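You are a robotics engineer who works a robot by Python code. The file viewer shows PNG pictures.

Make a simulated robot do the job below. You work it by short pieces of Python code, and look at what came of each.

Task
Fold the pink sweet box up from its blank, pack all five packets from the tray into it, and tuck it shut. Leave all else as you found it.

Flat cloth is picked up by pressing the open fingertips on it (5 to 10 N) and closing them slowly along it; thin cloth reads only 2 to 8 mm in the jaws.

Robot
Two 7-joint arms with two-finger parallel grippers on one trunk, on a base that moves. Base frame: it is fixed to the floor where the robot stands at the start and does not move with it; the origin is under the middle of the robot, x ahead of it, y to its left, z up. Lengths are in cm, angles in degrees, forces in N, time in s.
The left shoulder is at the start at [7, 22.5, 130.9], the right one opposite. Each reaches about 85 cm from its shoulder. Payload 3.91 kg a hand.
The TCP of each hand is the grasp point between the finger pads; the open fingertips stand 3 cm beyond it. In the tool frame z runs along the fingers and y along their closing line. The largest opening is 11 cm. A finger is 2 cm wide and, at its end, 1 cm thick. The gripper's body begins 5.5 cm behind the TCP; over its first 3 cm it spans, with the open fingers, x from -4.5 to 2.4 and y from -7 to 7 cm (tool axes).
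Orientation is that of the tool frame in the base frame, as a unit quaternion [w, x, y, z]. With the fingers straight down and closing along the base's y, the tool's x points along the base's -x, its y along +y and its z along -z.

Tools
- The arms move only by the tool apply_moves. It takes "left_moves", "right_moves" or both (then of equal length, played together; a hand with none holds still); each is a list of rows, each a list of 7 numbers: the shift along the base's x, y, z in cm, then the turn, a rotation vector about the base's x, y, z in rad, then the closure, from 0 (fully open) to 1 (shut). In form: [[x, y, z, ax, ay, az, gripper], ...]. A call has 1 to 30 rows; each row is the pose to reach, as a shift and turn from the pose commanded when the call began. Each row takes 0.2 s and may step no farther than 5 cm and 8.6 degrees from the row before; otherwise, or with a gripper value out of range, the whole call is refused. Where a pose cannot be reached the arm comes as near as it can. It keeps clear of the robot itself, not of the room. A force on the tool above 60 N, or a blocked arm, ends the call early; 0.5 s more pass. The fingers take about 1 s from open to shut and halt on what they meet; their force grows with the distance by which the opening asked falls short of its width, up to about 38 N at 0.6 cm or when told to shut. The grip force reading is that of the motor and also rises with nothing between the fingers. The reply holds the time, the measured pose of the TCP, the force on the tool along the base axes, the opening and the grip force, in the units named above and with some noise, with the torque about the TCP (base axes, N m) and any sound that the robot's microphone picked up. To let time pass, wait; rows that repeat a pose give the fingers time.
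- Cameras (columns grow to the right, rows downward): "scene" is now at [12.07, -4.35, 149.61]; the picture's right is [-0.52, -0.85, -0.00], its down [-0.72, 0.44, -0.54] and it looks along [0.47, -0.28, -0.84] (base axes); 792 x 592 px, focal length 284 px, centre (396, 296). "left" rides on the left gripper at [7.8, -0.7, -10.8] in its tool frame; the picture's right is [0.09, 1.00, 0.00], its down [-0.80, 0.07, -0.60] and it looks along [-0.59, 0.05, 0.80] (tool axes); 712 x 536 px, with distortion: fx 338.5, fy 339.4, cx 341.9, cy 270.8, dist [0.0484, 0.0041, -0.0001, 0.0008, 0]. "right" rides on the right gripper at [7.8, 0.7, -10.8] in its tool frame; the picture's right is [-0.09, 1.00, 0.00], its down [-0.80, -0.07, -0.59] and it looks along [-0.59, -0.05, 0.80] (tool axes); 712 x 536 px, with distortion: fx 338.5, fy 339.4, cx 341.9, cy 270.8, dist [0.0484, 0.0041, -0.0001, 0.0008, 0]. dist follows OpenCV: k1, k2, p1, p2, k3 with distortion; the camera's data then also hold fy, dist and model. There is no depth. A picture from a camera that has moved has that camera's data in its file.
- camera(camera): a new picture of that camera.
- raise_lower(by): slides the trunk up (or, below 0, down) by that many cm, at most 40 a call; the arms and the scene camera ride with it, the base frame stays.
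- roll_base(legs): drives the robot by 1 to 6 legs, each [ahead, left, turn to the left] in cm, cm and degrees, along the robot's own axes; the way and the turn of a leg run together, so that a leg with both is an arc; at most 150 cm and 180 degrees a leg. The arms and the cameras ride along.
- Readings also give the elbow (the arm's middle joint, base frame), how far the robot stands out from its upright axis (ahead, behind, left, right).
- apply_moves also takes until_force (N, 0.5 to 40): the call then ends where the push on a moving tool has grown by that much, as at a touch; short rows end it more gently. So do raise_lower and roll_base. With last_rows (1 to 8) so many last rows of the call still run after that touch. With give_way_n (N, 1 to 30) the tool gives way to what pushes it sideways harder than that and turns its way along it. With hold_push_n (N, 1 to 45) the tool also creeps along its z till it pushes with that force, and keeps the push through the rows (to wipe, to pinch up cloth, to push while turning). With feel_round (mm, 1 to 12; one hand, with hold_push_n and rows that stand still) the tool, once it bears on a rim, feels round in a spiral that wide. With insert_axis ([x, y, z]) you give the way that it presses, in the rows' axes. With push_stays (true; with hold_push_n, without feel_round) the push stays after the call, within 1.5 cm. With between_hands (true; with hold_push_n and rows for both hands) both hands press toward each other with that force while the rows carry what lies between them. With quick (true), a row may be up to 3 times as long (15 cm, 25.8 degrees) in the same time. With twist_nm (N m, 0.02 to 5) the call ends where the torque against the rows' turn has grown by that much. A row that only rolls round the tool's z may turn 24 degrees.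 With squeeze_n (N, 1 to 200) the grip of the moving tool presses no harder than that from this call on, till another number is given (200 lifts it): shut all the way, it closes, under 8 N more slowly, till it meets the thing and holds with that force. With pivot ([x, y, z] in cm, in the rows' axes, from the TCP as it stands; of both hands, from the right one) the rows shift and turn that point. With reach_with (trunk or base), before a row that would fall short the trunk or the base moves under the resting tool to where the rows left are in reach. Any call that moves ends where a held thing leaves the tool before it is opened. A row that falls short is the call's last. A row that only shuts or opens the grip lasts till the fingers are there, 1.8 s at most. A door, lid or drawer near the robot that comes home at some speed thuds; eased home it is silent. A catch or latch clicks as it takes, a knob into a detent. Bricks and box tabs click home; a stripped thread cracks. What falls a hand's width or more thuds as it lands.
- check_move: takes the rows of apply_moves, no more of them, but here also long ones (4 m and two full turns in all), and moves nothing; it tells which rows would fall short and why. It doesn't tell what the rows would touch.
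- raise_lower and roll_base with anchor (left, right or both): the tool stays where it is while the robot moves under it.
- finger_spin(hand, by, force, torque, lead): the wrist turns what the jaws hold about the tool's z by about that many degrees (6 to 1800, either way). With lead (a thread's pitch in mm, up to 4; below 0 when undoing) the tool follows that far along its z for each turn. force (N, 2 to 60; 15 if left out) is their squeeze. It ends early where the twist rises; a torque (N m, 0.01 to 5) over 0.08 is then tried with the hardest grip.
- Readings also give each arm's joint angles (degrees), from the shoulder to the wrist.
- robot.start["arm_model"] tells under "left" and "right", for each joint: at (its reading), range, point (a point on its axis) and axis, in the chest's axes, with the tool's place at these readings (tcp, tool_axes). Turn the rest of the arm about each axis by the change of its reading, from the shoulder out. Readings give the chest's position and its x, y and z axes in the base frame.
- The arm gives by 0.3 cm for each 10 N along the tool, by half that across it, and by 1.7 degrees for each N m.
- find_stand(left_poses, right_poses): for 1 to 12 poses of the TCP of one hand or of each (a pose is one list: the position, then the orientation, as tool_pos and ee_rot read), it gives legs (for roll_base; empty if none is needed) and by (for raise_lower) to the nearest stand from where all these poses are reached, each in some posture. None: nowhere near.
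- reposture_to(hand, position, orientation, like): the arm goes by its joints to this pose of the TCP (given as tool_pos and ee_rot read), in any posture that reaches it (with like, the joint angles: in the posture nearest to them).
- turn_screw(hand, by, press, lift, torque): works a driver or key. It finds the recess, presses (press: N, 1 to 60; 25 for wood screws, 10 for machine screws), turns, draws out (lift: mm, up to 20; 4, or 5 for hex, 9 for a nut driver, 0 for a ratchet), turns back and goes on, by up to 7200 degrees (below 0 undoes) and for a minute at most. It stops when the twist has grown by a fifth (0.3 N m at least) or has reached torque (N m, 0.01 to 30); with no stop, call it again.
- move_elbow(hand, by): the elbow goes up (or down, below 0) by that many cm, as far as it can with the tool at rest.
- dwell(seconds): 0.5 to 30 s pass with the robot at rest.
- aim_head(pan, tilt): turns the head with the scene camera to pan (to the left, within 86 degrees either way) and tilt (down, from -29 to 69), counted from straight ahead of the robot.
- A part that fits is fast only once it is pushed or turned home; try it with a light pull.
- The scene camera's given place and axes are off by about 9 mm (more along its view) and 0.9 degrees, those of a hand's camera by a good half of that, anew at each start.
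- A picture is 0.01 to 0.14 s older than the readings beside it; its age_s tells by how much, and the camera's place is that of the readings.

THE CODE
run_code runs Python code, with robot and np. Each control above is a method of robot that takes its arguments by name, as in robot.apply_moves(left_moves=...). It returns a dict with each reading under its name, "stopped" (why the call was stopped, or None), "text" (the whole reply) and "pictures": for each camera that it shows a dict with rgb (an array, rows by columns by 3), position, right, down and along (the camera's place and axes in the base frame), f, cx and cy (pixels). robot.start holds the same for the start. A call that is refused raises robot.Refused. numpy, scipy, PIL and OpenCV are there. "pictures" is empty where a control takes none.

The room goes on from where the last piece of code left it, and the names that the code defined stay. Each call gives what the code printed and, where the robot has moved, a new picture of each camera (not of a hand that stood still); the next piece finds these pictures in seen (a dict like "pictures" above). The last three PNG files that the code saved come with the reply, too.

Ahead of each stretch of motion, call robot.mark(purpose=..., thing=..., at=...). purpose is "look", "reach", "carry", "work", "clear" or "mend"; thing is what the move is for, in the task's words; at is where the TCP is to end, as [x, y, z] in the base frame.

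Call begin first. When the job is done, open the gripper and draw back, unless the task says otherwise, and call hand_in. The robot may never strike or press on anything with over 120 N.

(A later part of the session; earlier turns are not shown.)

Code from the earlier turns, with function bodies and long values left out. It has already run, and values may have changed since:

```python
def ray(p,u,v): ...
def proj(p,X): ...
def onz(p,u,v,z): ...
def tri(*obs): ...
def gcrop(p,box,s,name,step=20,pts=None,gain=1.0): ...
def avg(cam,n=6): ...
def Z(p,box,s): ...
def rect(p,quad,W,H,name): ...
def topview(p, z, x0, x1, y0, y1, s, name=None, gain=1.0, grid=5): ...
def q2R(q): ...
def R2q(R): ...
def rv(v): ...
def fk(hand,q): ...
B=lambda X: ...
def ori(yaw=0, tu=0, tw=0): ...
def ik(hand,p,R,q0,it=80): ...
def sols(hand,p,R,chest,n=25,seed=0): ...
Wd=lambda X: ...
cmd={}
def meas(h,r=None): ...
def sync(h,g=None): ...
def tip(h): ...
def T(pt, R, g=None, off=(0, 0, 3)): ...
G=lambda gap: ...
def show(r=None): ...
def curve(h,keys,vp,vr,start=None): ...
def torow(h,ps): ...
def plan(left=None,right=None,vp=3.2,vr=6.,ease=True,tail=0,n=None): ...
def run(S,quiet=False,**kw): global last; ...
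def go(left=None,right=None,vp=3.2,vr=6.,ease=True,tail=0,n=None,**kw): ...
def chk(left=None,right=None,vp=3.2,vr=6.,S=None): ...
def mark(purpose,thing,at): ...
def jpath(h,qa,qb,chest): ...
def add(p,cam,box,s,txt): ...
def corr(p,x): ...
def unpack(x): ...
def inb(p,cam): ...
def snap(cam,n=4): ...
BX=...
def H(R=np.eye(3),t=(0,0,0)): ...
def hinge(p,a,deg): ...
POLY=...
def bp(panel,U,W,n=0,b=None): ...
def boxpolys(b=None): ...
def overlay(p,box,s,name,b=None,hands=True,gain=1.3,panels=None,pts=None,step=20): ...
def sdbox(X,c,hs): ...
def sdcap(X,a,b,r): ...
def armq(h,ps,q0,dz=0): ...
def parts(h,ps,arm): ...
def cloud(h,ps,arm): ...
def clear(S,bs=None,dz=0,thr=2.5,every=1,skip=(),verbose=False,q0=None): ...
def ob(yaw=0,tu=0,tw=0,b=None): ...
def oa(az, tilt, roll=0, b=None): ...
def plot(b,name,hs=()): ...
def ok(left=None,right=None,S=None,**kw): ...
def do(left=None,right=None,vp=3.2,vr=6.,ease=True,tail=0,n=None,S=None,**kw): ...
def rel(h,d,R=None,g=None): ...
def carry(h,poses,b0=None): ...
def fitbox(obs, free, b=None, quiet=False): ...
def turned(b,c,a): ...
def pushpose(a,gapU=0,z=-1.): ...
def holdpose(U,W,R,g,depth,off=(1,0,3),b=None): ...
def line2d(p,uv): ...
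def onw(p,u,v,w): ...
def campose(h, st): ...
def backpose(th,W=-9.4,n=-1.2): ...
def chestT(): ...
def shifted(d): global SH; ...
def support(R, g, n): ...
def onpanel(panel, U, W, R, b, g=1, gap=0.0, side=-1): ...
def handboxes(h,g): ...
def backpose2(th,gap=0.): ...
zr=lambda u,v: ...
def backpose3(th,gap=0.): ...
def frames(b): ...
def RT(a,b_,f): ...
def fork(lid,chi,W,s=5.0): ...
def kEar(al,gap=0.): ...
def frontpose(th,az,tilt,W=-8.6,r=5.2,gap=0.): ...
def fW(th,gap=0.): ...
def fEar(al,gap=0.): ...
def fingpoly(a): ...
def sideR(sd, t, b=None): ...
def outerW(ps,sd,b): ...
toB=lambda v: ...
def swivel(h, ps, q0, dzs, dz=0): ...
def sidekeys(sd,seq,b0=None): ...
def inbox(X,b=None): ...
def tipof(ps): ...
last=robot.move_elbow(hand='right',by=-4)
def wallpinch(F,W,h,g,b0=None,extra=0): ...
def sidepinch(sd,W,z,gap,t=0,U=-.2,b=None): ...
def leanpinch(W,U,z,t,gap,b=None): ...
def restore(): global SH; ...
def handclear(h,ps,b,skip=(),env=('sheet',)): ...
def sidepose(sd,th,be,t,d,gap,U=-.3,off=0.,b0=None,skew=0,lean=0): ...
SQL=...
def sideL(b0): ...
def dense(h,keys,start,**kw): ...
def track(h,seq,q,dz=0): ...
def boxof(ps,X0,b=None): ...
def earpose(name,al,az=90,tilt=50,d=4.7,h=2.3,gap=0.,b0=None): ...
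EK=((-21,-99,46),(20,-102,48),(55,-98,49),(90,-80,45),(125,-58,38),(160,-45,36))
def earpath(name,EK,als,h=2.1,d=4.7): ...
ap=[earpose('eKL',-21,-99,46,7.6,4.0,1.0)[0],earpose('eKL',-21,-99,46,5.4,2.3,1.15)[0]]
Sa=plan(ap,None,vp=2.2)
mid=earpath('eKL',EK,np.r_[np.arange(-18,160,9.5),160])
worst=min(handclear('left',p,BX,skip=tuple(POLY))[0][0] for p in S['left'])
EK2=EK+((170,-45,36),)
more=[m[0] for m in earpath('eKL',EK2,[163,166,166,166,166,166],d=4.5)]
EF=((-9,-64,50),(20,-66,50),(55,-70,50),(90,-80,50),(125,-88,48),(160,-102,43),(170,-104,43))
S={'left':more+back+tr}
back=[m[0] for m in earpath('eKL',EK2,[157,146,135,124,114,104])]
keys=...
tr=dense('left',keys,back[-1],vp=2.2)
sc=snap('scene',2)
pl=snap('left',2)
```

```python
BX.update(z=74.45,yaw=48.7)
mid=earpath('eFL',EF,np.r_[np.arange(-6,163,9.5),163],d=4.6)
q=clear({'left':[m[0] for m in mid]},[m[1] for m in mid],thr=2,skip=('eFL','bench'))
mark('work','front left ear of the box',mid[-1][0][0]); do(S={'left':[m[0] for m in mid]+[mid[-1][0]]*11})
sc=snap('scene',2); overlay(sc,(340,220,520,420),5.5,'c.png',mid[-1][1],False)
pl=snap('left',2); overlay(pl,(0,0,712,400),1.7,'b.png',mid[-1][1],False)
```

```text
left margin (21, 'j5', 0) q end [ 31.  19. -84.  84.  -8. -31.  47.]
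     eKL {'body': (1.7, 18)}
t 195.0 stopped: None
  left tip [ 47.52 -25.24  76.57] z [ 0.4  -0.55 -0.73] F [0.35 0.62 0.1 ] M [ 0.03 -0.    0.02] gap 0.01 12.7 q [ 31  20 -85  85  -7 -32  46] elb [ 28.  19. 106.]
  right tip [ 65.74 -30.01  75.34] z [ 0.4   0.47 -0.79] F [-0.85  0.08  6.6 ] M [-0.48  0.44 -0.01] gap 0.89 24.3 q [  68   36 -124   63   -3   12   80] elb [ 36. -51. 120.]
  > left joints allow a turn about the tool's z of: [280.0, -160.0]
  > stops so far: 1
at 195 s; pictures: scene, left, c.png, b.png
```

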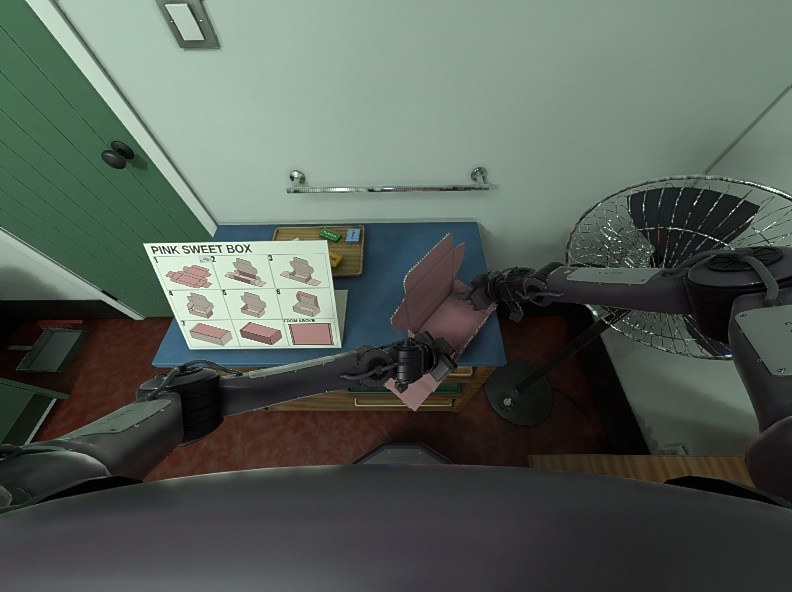

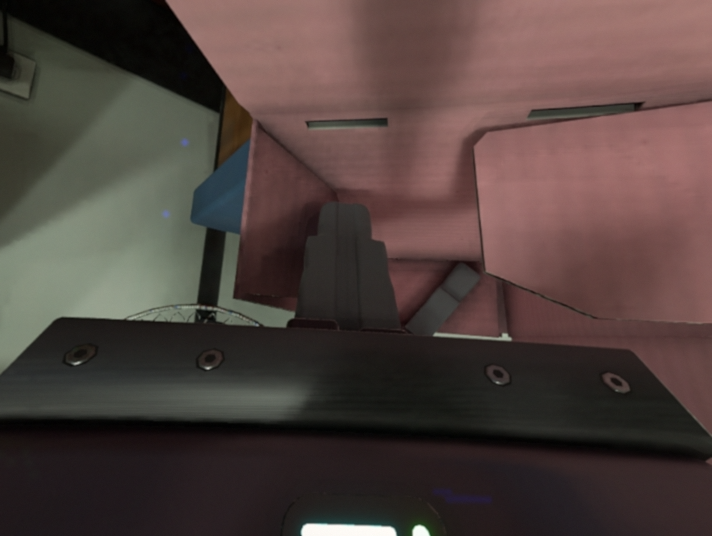

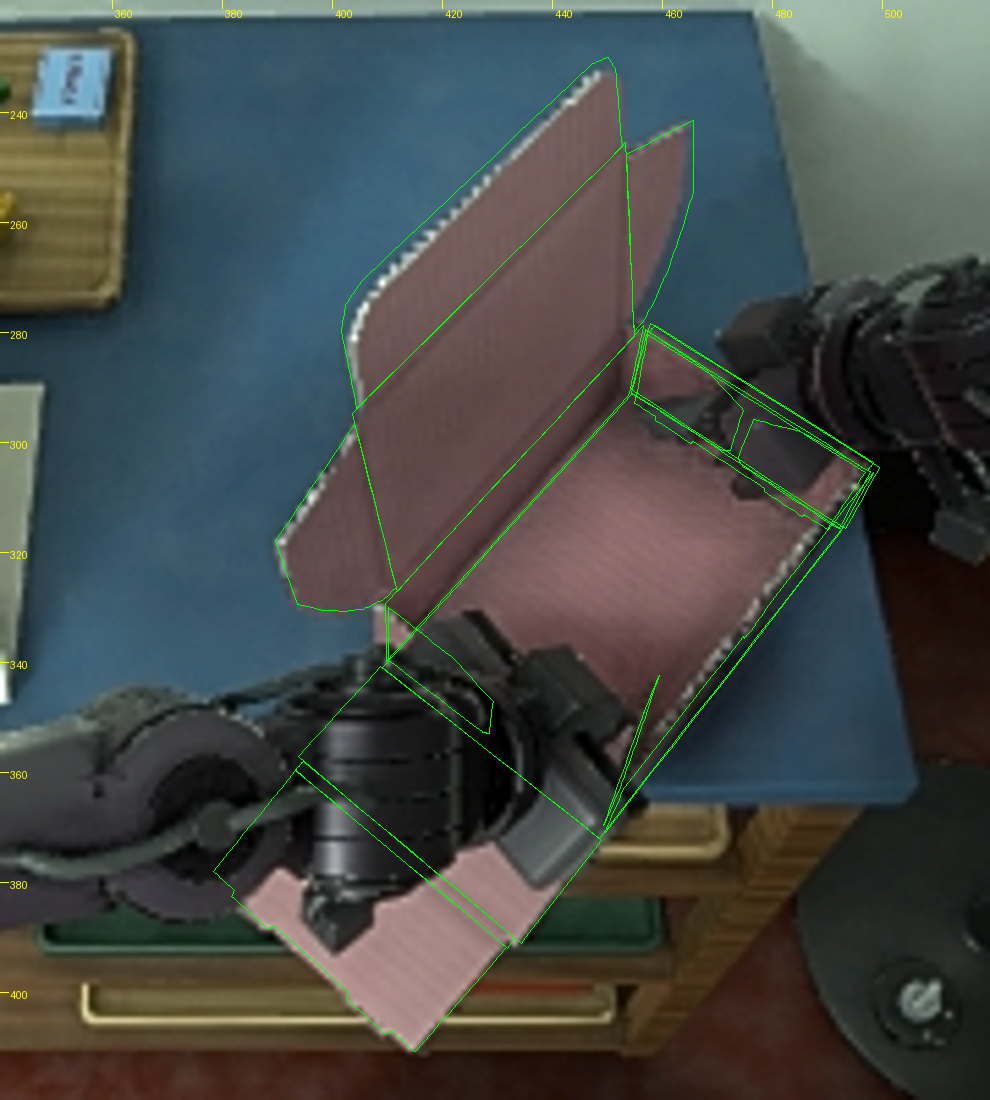

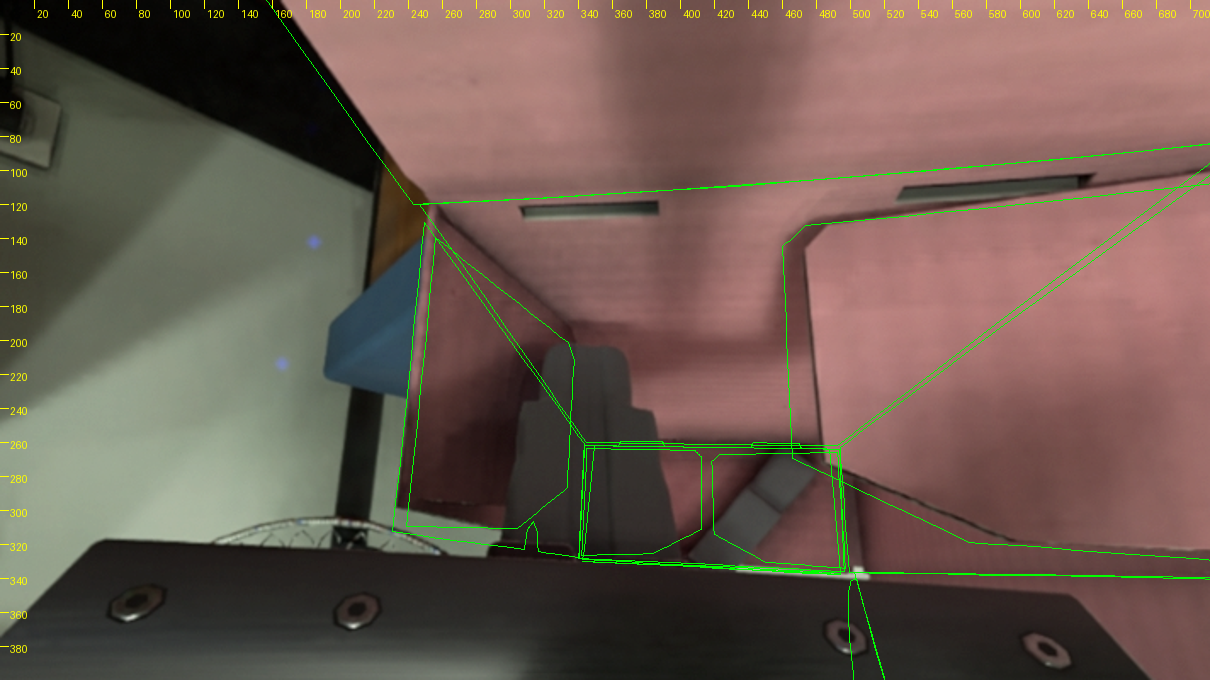

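```python
BX.update(eFL=90)
CM0={h:list(cmd[h]) for h in cmd}; BX0=dict(BX)
back=[m[0] for m in earpath('eFL',EF,[154,143,132,121,110,100])]
def under(b):
    kl=sideL(b); R0=kl[0][0][1]; t0=inbox(tipof(kl[0][0]),b); return kl,R0,t0
for tgt in[(55,-26.55,48.7),(56.5,-24.5,43),(57,-23,41),(57,-22,44),(56.5,-24,37)]:
    restore(); B3=dict(BX,u=tgt[0],w=tgt[1],yaw=tgt[2]); kl,R0,t0=under(B3)
    Rb_=back[-1][1]
    lk=[T(bp('base',-2,14.5,4.2),Rb_,1),T(bp('base',-1,21,6,B3),RT(Rb_,R0,.4),G(2)),T(bp('base',0,28,2.5,B3),RT(Rb_,R0,.85),G(5)),T(bp('base',0,t0[1]+3.2,t0[2]-.4,B3),R0,G(5)),T(bp('base',0,t0[1],t0[2]-.7,B3),R0,G(5))]
    tr=back+dense('left',lk,back[-1],vp=2.6)
    q,m1,_=track('left',tr,np.array(last['left_joint angles']))
    out=[]
    for de in(0,3):
        q2=swivel('left',tr[-1],q,[de])[de][0]
        q2,m2,el=track('left',dense('left',[k[0] for k in kl]+[leanpinch(10.4,4,1,42,0,B3)],tr[-1]),q2); out.append((m2,q2.round().tolist()))
    qr,m3,_=track('right',dense('right',carry('right',[tgt]),cmd['right']),np.array(last['right_joint angles']))
    print(tgt,t0.round(1),m1,out,m3)
restore()
```

```text
(55, -26.55, 48.7) [ 0.  24.4 -5. ] (31, 'j4', 17) [((5, 'j2', 19), [28.0, -18.0, -89.0, 39.0, 49.0, -86.0, 82.0]), ((12, 'j2', 19), [33.0, -11.0, -87.0, 51.0, -1.0, -92.0, 128.0])] (23, 'j3', 0)
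(56.5, -24.5, 43) [-0.  24.4 -5. ] (30, 'j4', 16) [((16, 'j2', 19), [32.0, -7.0, -90.0, 54.0, 31.0, -87.0, 94.0]), ((19, 'j2', 19), [36.0, -4.0, -86.0, 57.0, -9.0, -89.0, 130.0])] (24, 'j3', 0)
(57, -23, 41) [-0.  24.4 -5. ] (31, 'j4', 16) [((21, 'j2', 19), [33.0, -2.0, -89.0, 59.0, 26.0, -86.0, 97.0]), ((22, 'j2', 19), [37.0, -1.0, -86.0, 60.0, -13.0, -87.0, 132.0])] (25, 'j3', 0)
(57, -22, 44) [-0.  24.4 -5. ] (30, 'j4', 17) [((21, 'j2', 19), [32.0, -2.0, -89.0, 58.0, 30.0, -88.0, 95.0]), ((20, 'j7', 9), [36.0, -0.0, -85.0, 61.0, -14.0, -89.0, 134.0])] (25, 'j3', 0)
(56.5, -24, 37) [-0.  24.4 -5. ] (31, 'j4', 15) [((22, 'j2', 19), [34.0, -1.0, -90.0, 60.0, 22.0, -85.0, 98.0]), ((23, 'j2', 19), [38.0, -0.0, -88.0, 61.0, -12.0, -85.0, 129.0])] (24, 'j3', 0)
at 195 s; pictures: none, as the robot has not moved
```

```python
restore(); tgt=(57,-23.5,42); B3=dict(BX,u=tgt[0],w=tgt[1],yaw=tgt[2]); kl,R0,t0=under(B3)
Rb_=back[-1][1]
out1=dense('left',[T(bp('base',-2,14.8,4.4),Rb_,1)],back[-1],vp=2,ease=False)
lk=[T(bp('base',-1,21,6.5,B3),RT(Rb_,R0,.4),G(2)),T(bp('base',0,28,3,B3),RT(Rb_,R0,.85),G(5)),T(bp('base',0,t0[1]+3.2,t0[2]-.2,B3),R0,G(5)),T(bp('base',0,t0[1],t0[2]-.7,B3),R0,G(5))]
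tr=dense('left',lk,out1[-1],vp=2.6)
rr=plan(None,carry('right',[tgt]),n=8)['right']
n0=len(back)+len(out1)
S={'left':back+out1+tr,'right':[tuple(cmd['right'])]*n0+rr+[rr[-1]]*(len(tr)-len(rr))}
X0=np.linalg.inv(H(cmd['right'][1],cmd['right'][0]))@frames(BX)['base']
q=clear(S,[boxof(p,X0) for p in S['right']],thr=2.5,skip=('eFL','iR','oR','sR','eFR','eKR','base')); print(len(S['left']))
BX.update(B3); cmd['right']=list(rr[-1])
clear({'left':[k[0] for k in kl]},[k[1] for k in kl],q0=q,thr=2.5,skip=('iL',))
for s,(ps,b) in list(zip(SQL,kl))[7:]: print(s[:3],inbox(ps[0]+ps[1]@[0,2.5,3]).round(1),inbox(ps[0]+ps[1]@[0,-2.5,3]).round(1))
restore()
```

```text
left margin (30, 'j4', 18) q end [  7.  43. -75.  88.   9.  -7. 122.]
     eKL {'body': (2.2, 0), 'fing': (0.9, 4)}
     iL {'fing': (0.6, 27)}
right margin (23, 'j3', 0) q end [  66.   33. -121.   61.   -3.    6.   84.]
     F {'body': (2.4, 27), 'wrist': (2.3, 0), 'cam': (2.1, 27)}
     bench {'tip': (0.5, 27)}
28
left margin (20, 'j2', 16) q end [ 35.  -3. -89.  61.  28. -89.  96.]
     eFL {'body': (2.2, 16)}
     eKL {'tip': (0.6, 12), 'fing': (0.9, 14)}
     oL {'tip': (0.2, 12), 'fing': (0.5, 14), 'carr': (2.1, 16), 'body': (1.8, 16)}
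     sL {'tip': (0.7, 10), 'fing': (0.7, 15), 'carr': (2.0, 16), 'body': (1.5, 16)}
(90, 6, 44) [ 3.4 14.8  8. ] [ 3.4 11.2 11.4]
(92, 22, 42) [ 3.8 13.2  7.8] [ 3.8  9.5 11.1]
(92, 40, 39) [ 4.  12.2  7.3] [ 4.   8.3 10.5]
(92, 58, 35) [ 4.  11.6  6.5] [4.  7.5 9.4]
(91, 75, 30) [ 4.  11.5  6. ] [4.  7.2 8.5]
(91, 90, 25) [ 4.  11.3  5.4] [4.  6.8 7.6]
(90, 103, 19) [ 4.  11.3  5.1] [4.  6.6 6.7]
(90, 116, 13) [ 4.  11.2  4.5] [4.  6.4 5.6]
(90, 127, 7) [ 4.  11.4  4. ] [4.  6.4 4.6]
(90, 136, 2) [ 4.  11.6  3.6] [4.  6.6 3.8]
at 195 s; pictures: none, as the robot has not moved
```

```python
mark('reach','left side wall of the box',tr[-1][0]); do(S=S); BX.update(B3)
sc=snap('scene',2); overlay(sc,(340,220,520,420),5.5,'c.png',BX,False)
pl=snap('left',2); overlay(pl,(0,0,712,400),1.7,'b.png',BX,False)
```

```text
t 201.7 stopped: None
  left tip [40.41 -5.26 68.92] z [ 0.5  -0.55 -0.67] F [-0.46 -0.96  0.8 ] M [-0.01  0.02  0.02] gap 5.01 0.0 q [  8  44 -76  88  10  -7 123] elb [ 16.  30. 108.]
  right tip [ 67.13 -28.27  75.52] z [ 0.45  0.43 -0.79] F [-0.62 -2.25  7.5 ] M [-0.55  0.59  0.1 ] gap 0.89 24.2 q [  67   33 -121   62   -5    6   84] elb [ 36. -49. 120.]
  > left joints allow a turn about the tool's z of: [330.0, -110.0]
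  > right joints allow a turn about the tool's z of: [210.0, -270.0]
  > stops so far: 1
at 202 s; pictures: scene, right, left, c.png, b.png
```

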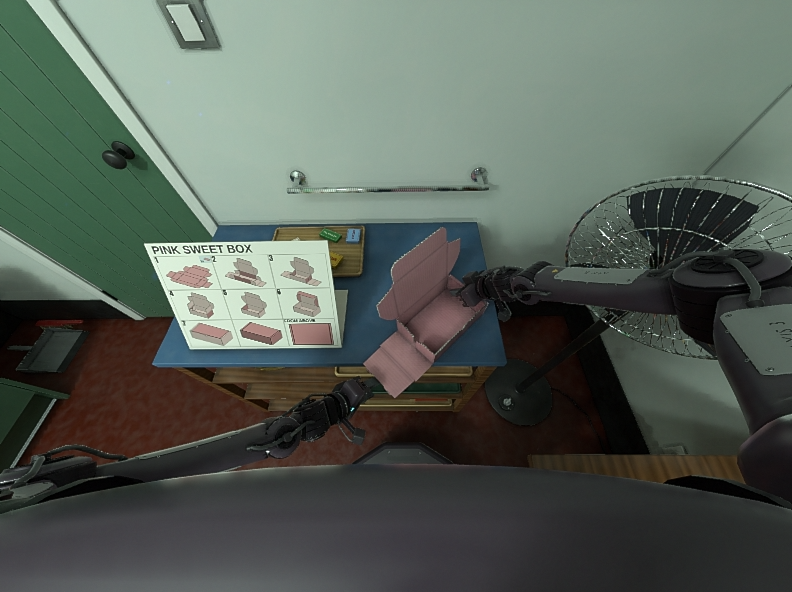

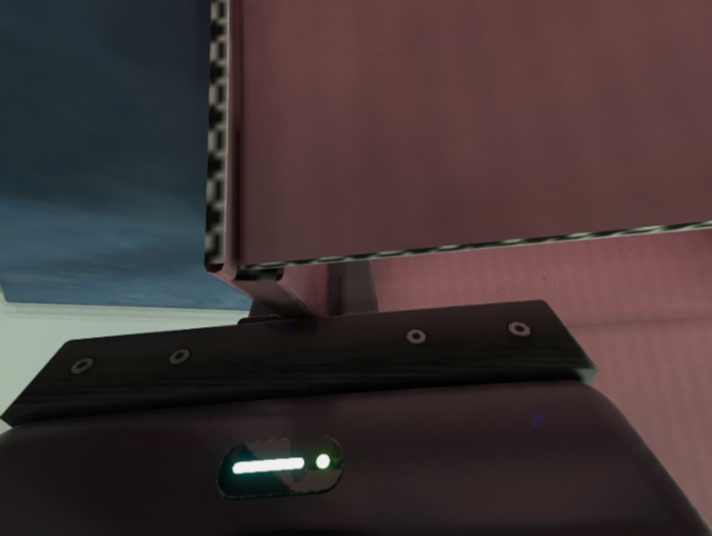

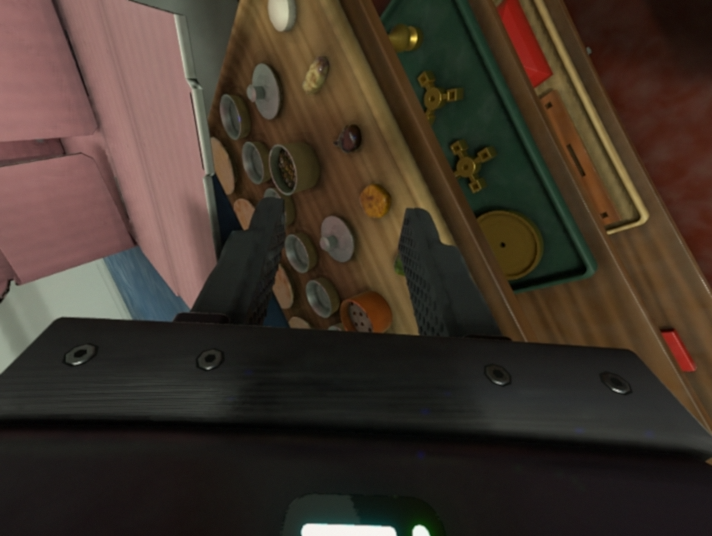

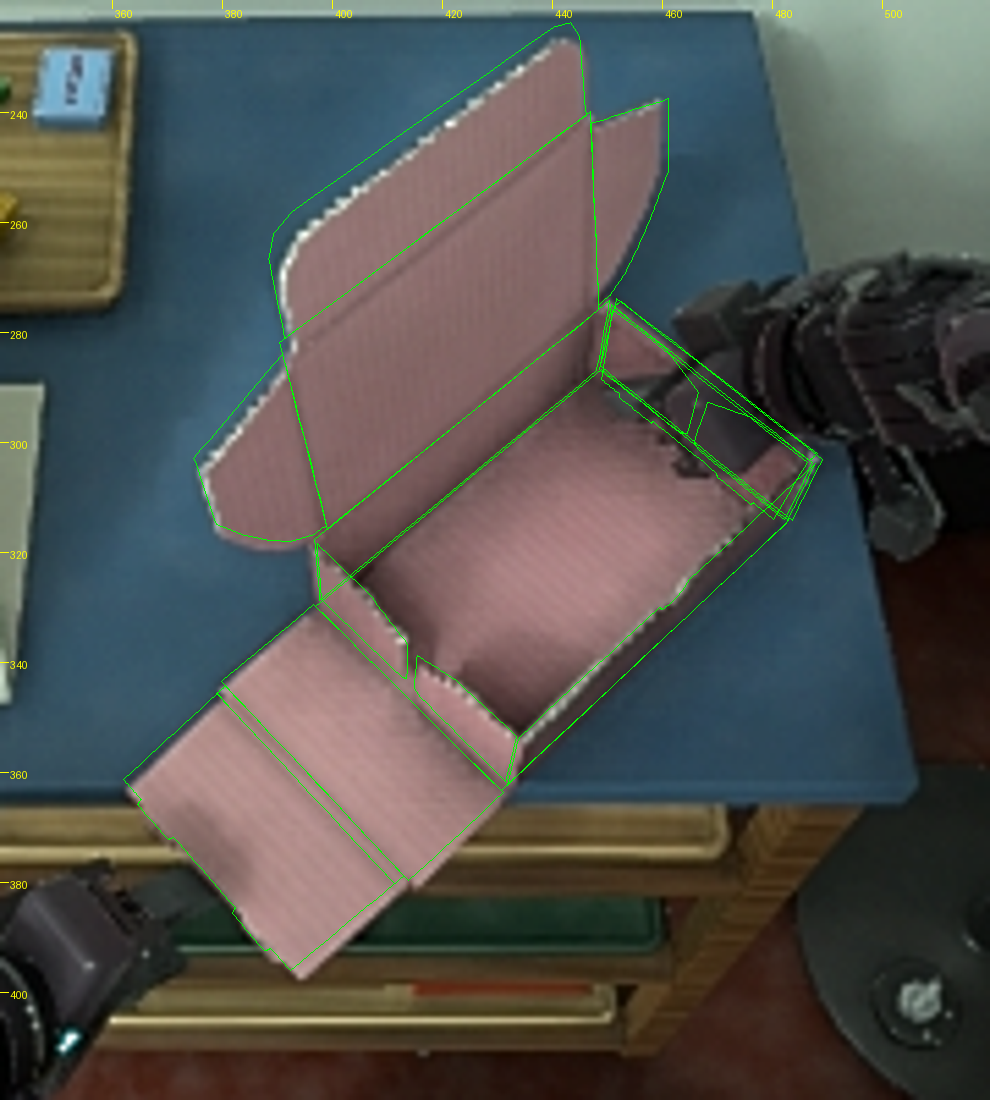

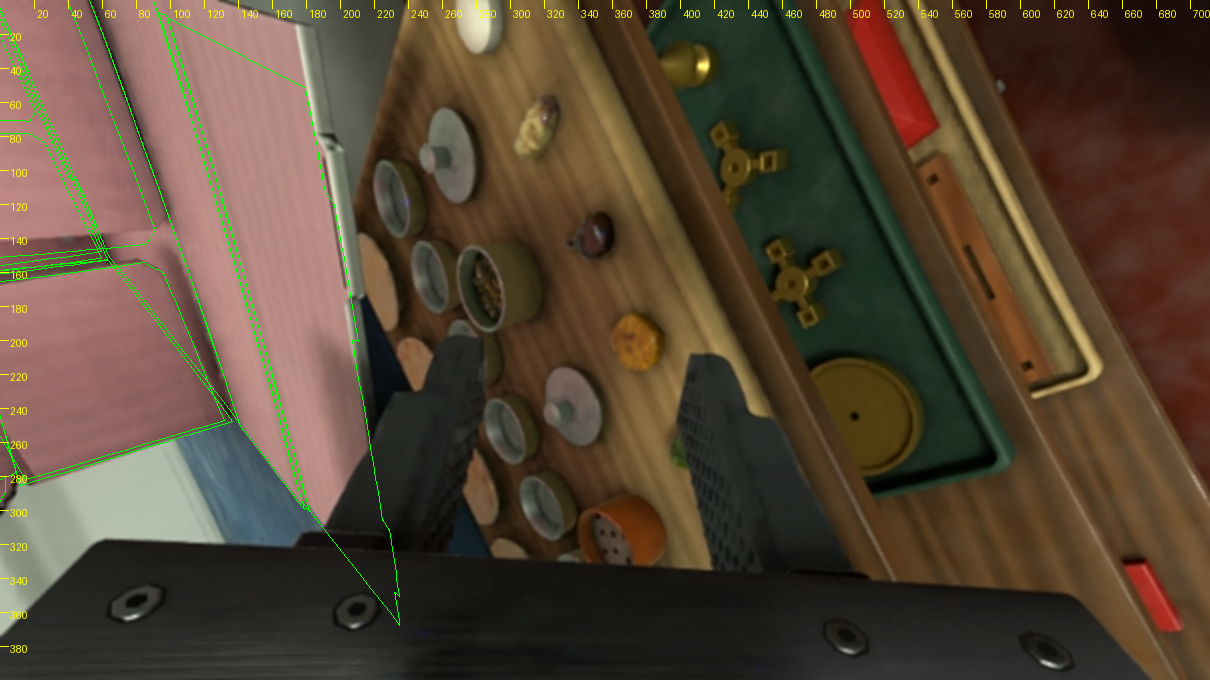

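```python
obs=[(sc,362.3,362.8,'iL',6.1,24),(sc,394.6,397.3,'iL',-6.1,24),(pl,181,17,'iL',-6.1,24),(sc,460.8,237.8,'dR',23.4,-15.2),(sc,376,305.3,'dL',23.4,15.2),(sc,489,303.5,'oR',-6.8,-17.2),(pl,136,246,'base',6.6,10.85)]
b=fitbox(obs,['u','w','yaw','lid','oL'],dict(BX,z=74.35))
BX.update({k:b[k] for k in('u','w','yaw','lid','z')})
kl=sideL(BX)
S=plan([k[0] for k in kl[:8]],None,vp=1.9,vr=5.5)
mark('work','left side wall of the box',kl[7][0][0]); do(S=S)
sc=snap('scene',2); overlay(sc,(340,220,520,420),5.5,'c.png',kl[7][1],False)
pl=snap('left',2); overlay(pl,(100,0,612,360),2.3,'b.png',kl[7][1],False)
```

```text
{'u': 56.93, 'w': -23.55, 'yaw': 43.35, 'lid': -9.03, 'oL': -0.93} res [ 0.9  0.8 -0.1  0.5 -0.1  0.2 -0.2  0.1  0.1  0.  -0.4 -0.9  3.9 -1.8]
t 204.9 stopped: None
  left tip [ 50.34 -11.55  83.85] z [ 0.64 -0.32 -0.7 ] F [-0.9   0.27  0.6 ] M [0.06 0.02 0.04] gap 5.01 0.1 q [ 18  37 -72 109  12 -47 120] elb [ 21.  27. 107.]
  right tip [ 67.2  -28.27  75.37] z [ 0.45  0.42 -0.78] F [-0.34 -1.76  6.5 ] M [-0.43  0.54  0.  ] gap 0.89 23.9 q [  67   33 -121   63   -5    5   84] elb [ 36. -49. 120.]
  > left joints allow a turn about the tool's z of: [360.0, -110.0]
  > stops so far: 1
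at 205 s; pictures: scene, left, c.png, b.png
```

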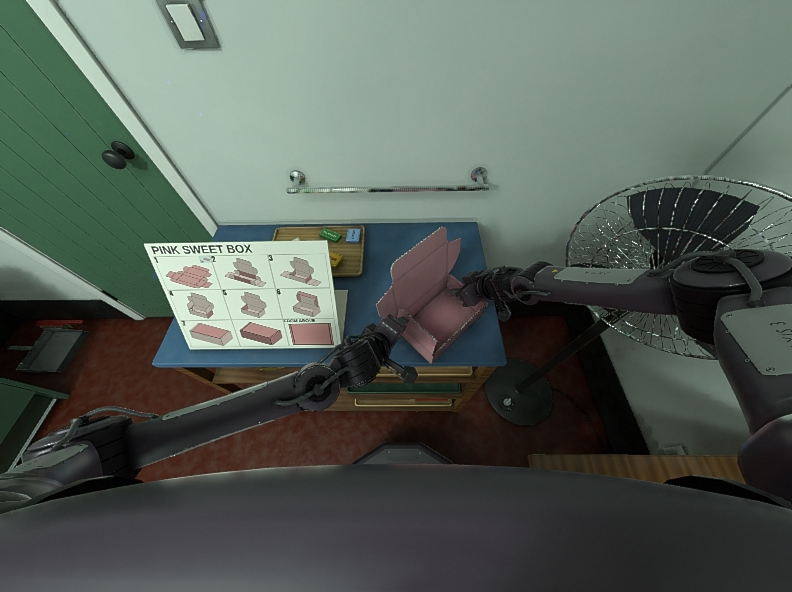

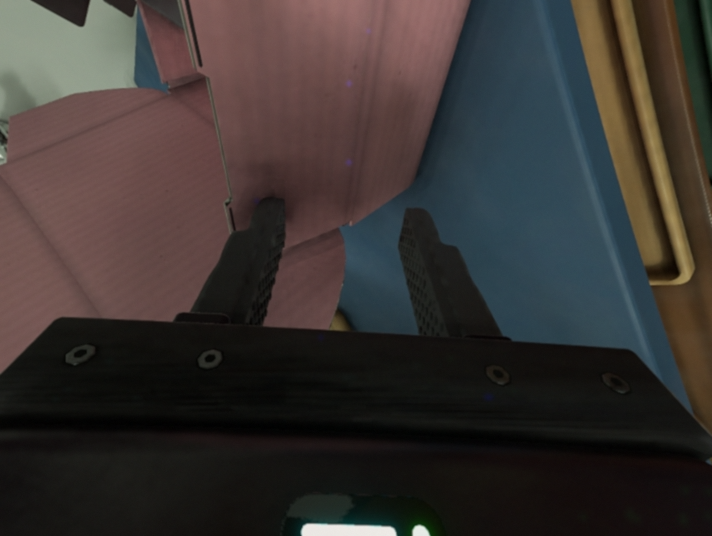

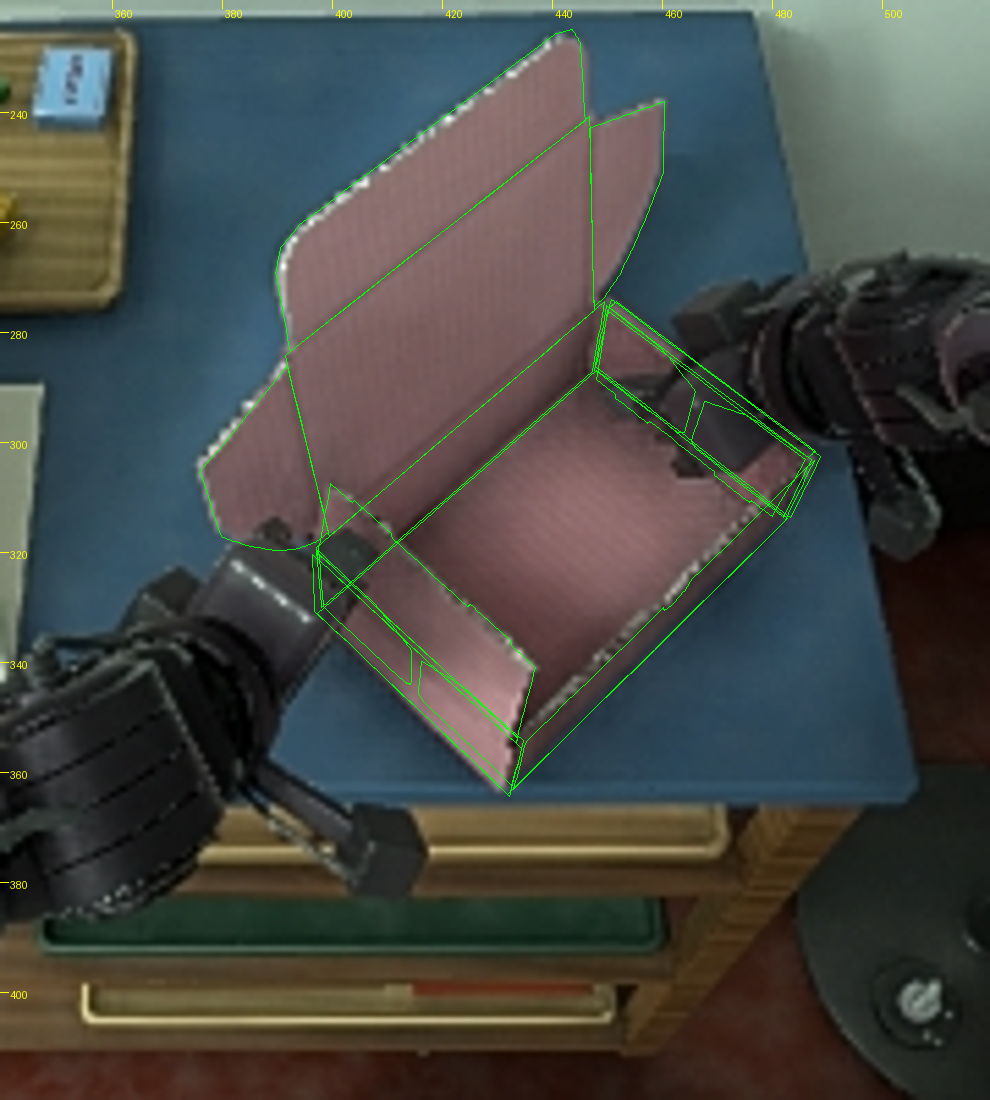

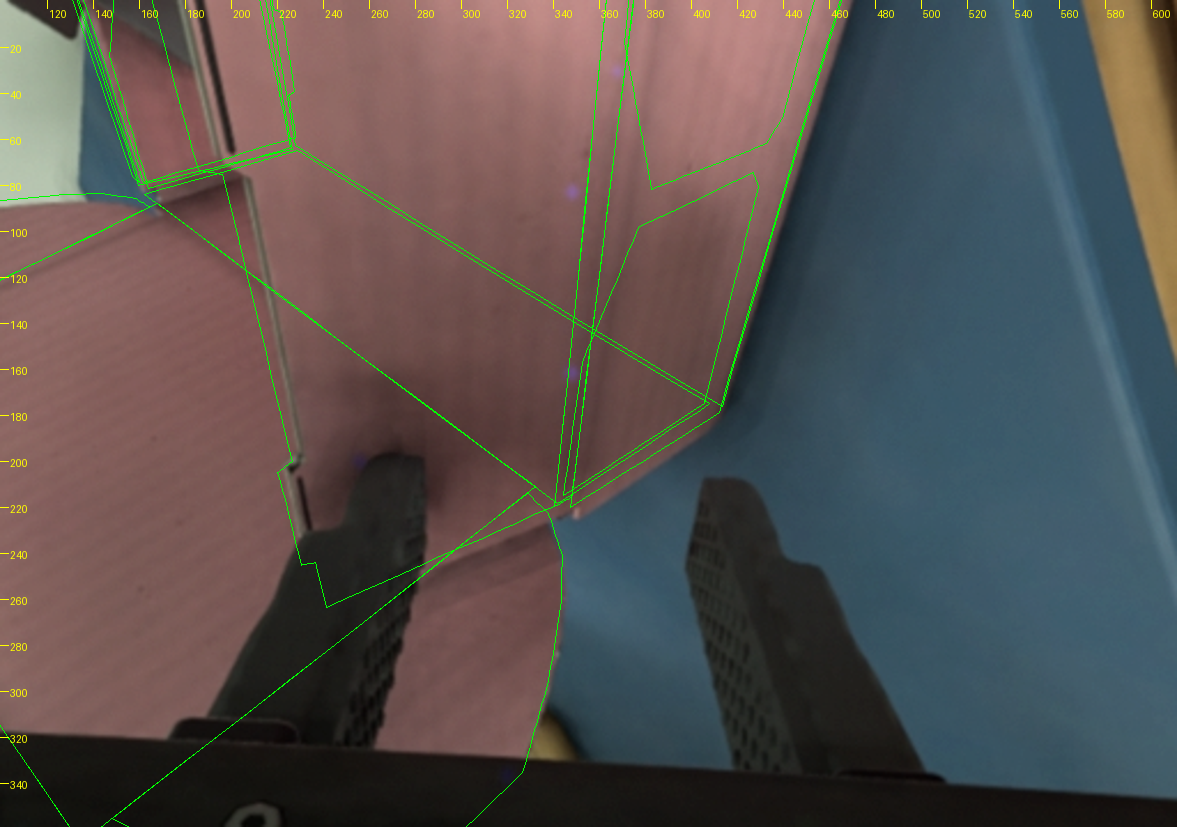

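```python
S=plan([k[0] for k in kl[8:]],None,vp=.9,vr=3.8)
mark('work','left side wall of the box',kl[-1][0][0]); do(S=S)
sc=snap('scene',2); overlay(sc,(340,220,520,420),5.5,'c.png',kl[-1][1],False)
pl=snap('left',2); overlay(pl,(100,0,612,360),2.3,'b.png',kl[-1][1],False,gain=1.7)
```

```text
t 208.9 stopped: None
  left tip [ 53.53 -14.15  78.  ] z [ 0.51  0.44 -0.74] F [ 1.74 -1.8   2.8 ] M [-0.03 -0.06 -0.01] gap 5.02 0.9 q [ 35  -3 -90  62  31 -91  96] elb [ 29.   7. 106.]
  right tip [ 67.2  -28.26  75.34] z [ 0.45  0.43 -0.79] F [1.5  0.94 6.2 ] M [-0.57  0.55  0.02] gap 0.89 23.9 q [  67   33 -120   63   -5    5   84] elb [ 36. -49. 120.]
  > left joints allow a turn about the tool's z of: [240.0, -60.0]
  > stops so far: 1
at 209 s; pictures: scene, left, c.png, b.png
```

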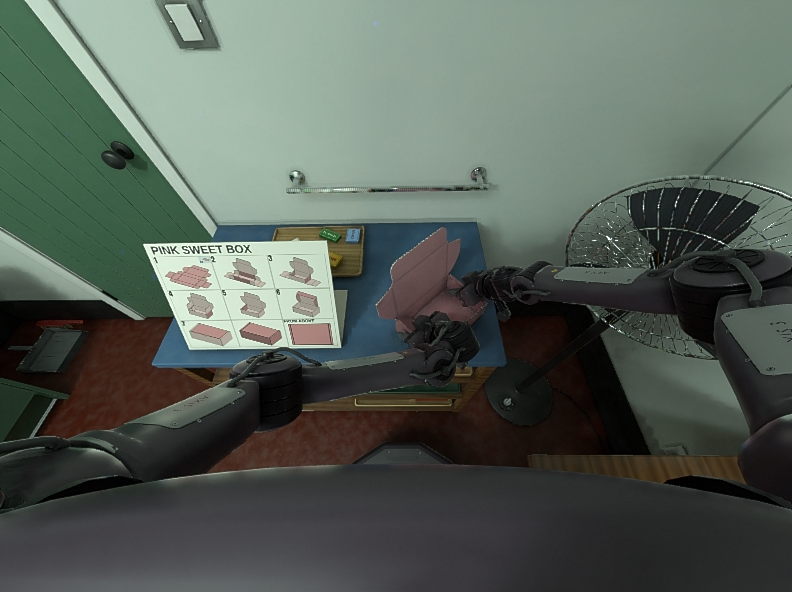

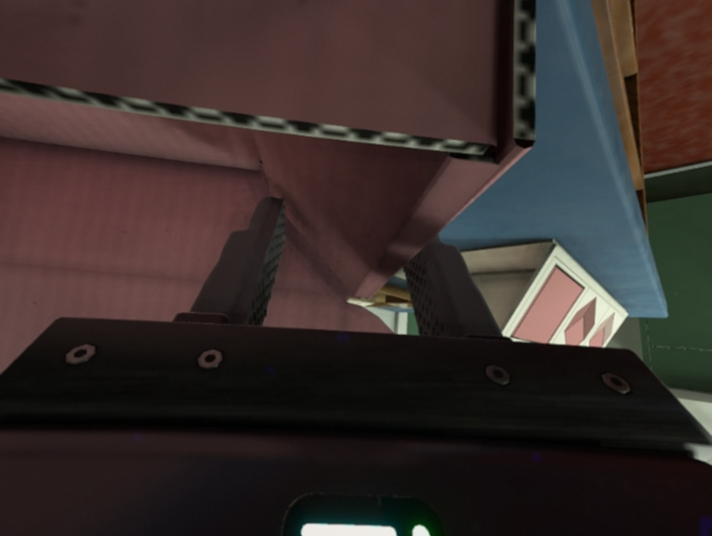

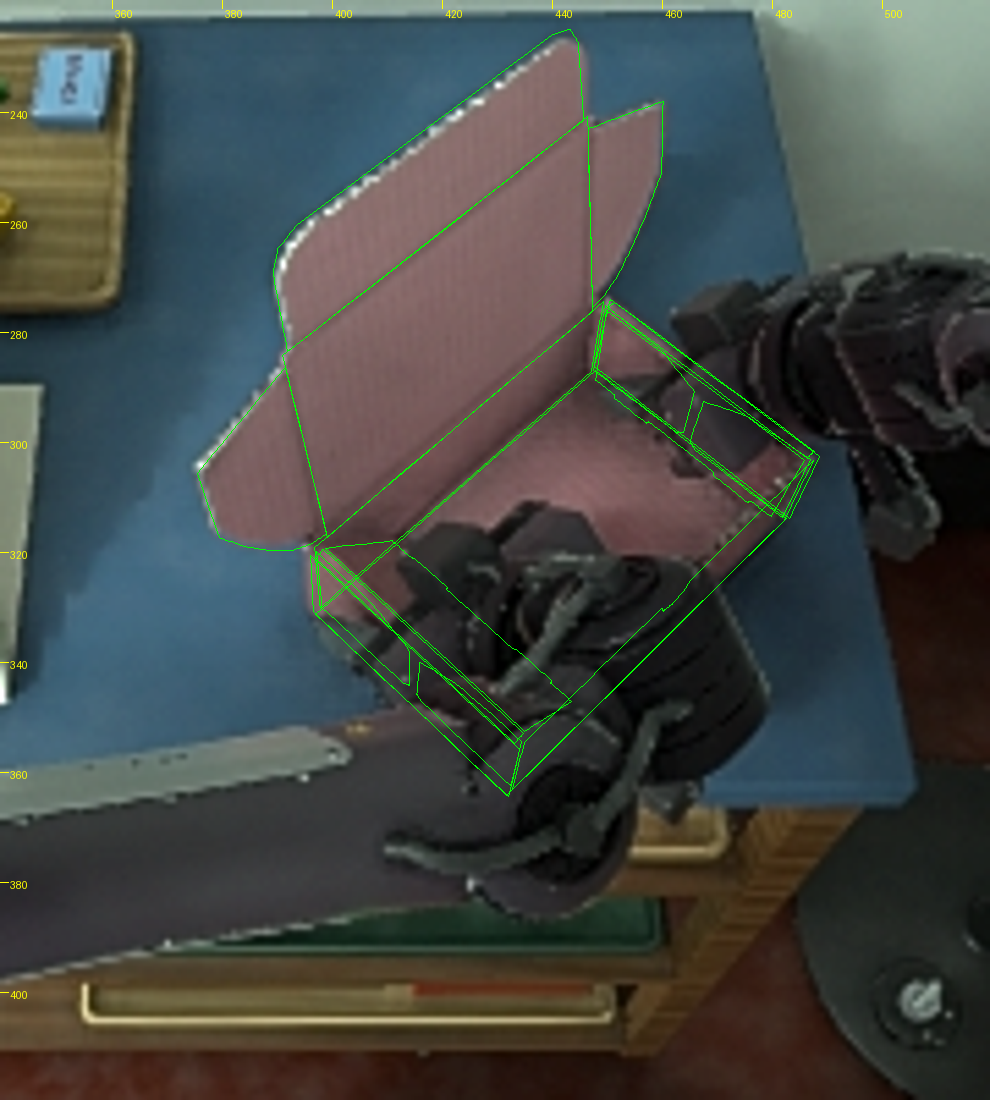

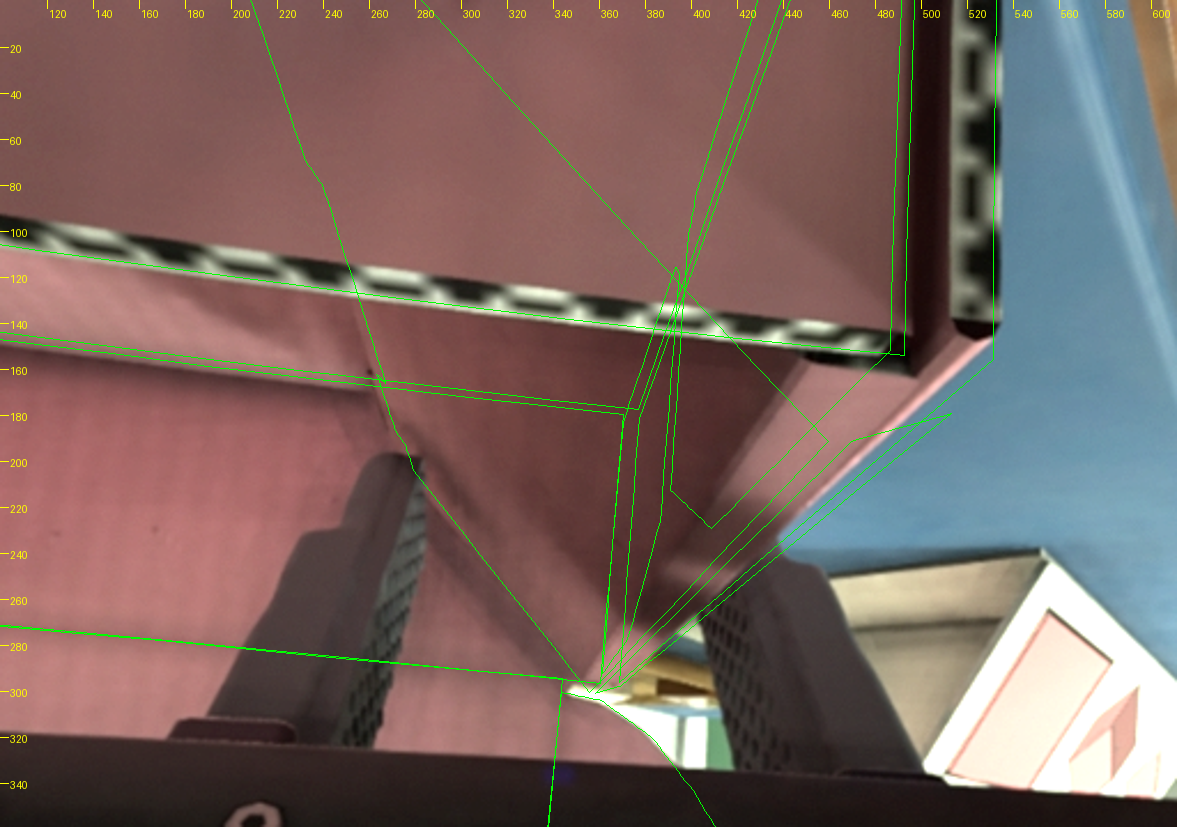

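```python
t1=inbox(tipof(cmd['left'])); print(t1)
def leanpinch2(W,U,z,t,gap,tilt=0,sd='L',b=None):
    return T(bp('base',U,W,z,b),sideR(sd,tilt,b)[0]@rv([0,-np.radians(t),0]),G(gap))
ks=[(4.3,9.35,3.1,1.5),(3.5,9.6,2.65,1),(2.7,9.9,2.5,.5),(1.9,10.15,2.5,0),(1.1,10.4,2.5,0),(0,10.45,2.5,0)]
seq=[];pv=(5,t1[1],t1[2],2)
for k in ks:
    for a in(.5,1):
        x=np.array(pv)*(1-a)+np.array(k)*a; seq.append(leanpinch2(x[1],4,x[2],42,x[0],x[3]))
    pv=k
mark('work','left side wall of the box',seq[-1][0]); do(S={'left':seq+[seq[-1]]*3},squeeze_n=200)
BX.update(oL=90,sL=70,iL=110)
pl=snap('left',2); overlay(pl,(200,60,612,360),2.8,'b.png',BX,False,gain=1.7,panels=[])
```

```text
[4.   9.13 3.72]
t 212.4 stopped: None
  left tip [ 52.5  -13.3   76.89] z [ 0.49  0.46 -0.74] F [-1.62  1.73  7.  ] M [ 0.02  0.01 -0.06] gap 0.9 24.1 q [ 34  -2 -91  61  31 -91  95] elb [ 29.   7. 106.]
  right tip [ 67.12 -28.39  75.28] z [ 0.45  0.42 -0.79] F [ 3.21 -1.08  4.5 ] M [-0.73  0.73  0.07] gap 0.89 24.1 q [  67   33 -121   62   -5    5   84] elb [ 36. -49. 120.]
  > left joints allow a turn about the tool's z of: [240.0, -60.0]
  > stops so far: 1
at 212 s; pictures: scene, left, b.png
```

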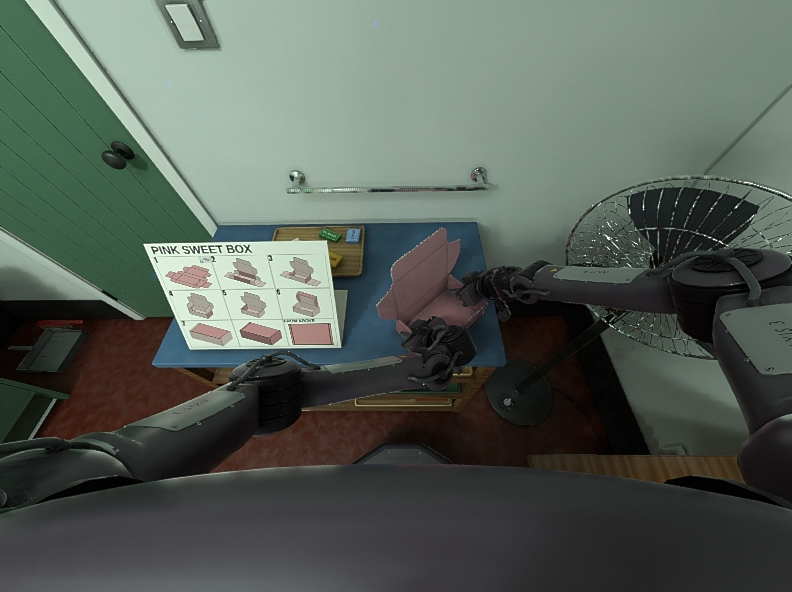

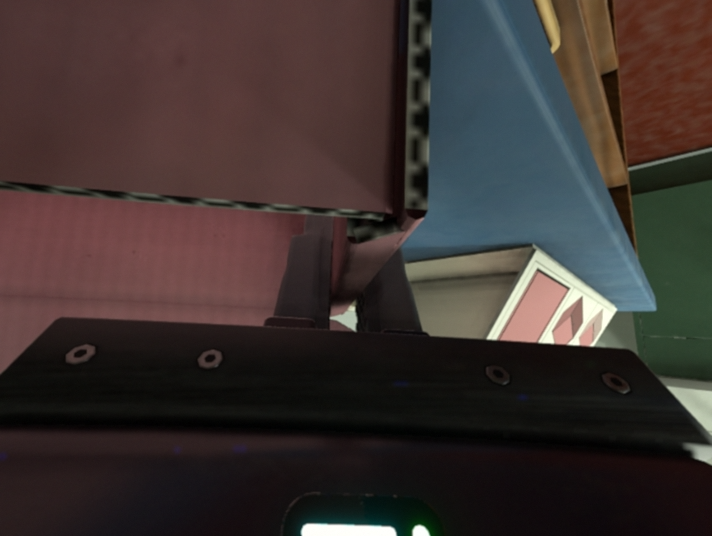

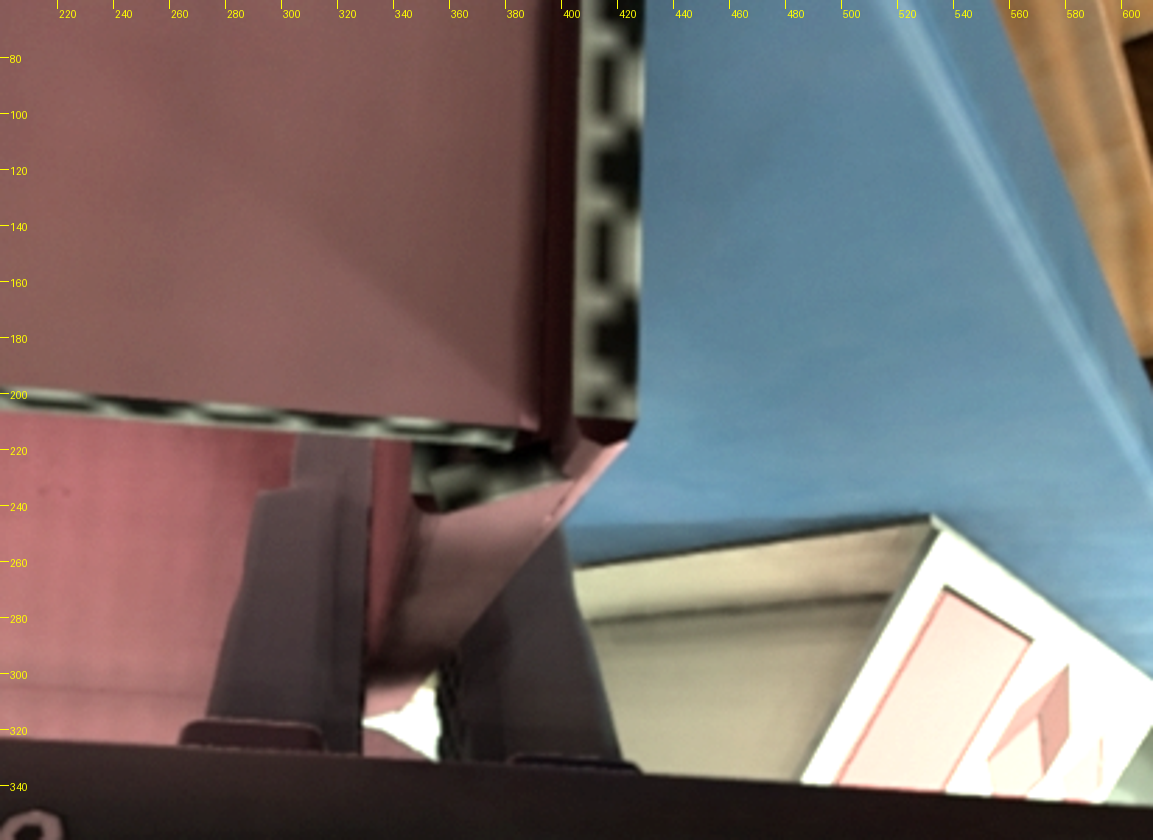

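```python
p0=cmd['left']; E=p0[0]+p0[1]@[2.4,0,-5.5]; print(inbox(E))
rows=[T(E+[0,0,-d],oa(0,t),1,off=(2.4,0,-5.5)) for d,t in((.1,42),(.4,42),(.75,42),(1.1,42),(1.4,42.2),(1.7,42.4),(2,42.6),(2.25,42.8),(2.5,43),(2.7,43),(2.7,43),(2.7,43),(2.7,43))]
mark('work','top of the left side wall',rows[-1][0]); do(S={'left':rows},squeeze_n=10)
pl=snap('left',2); overlay(pl,(200,60,612,360),2.8,'b.png',BX,False,gain=1.7,panels=[])
```

```text
[-3.47 10.45  7.21]
t 215.1 stopped: None
  left tip [ 52.49 -13.54  75.44] z [ 0.47  0.44 -0.76] F [-7.06 10.49 42.2 ] M [-1.01  1.29 -0.2 ] gap 0.94 11.3 q [ 32  -4 -88  57  29 -87  94] elb [ 28.   6. 106.]
  right tip [ 67.1  -28.62  75.13] z [ 0.45  0.41 -0.79] F [ 4.3  -3.17  1.3 ] M [-0.74  0.65 -0.17] gap 0.89 24.2 q [  66   33 -120   62   -5    5   84] elb [ 36. -49. 119.]
  > left joints allow a turn about the tool's z of: [180.0, -30.0]
  > heard: click, click
  > stops so far: 1
at 215 s; pictures: scene, left, b.png
```

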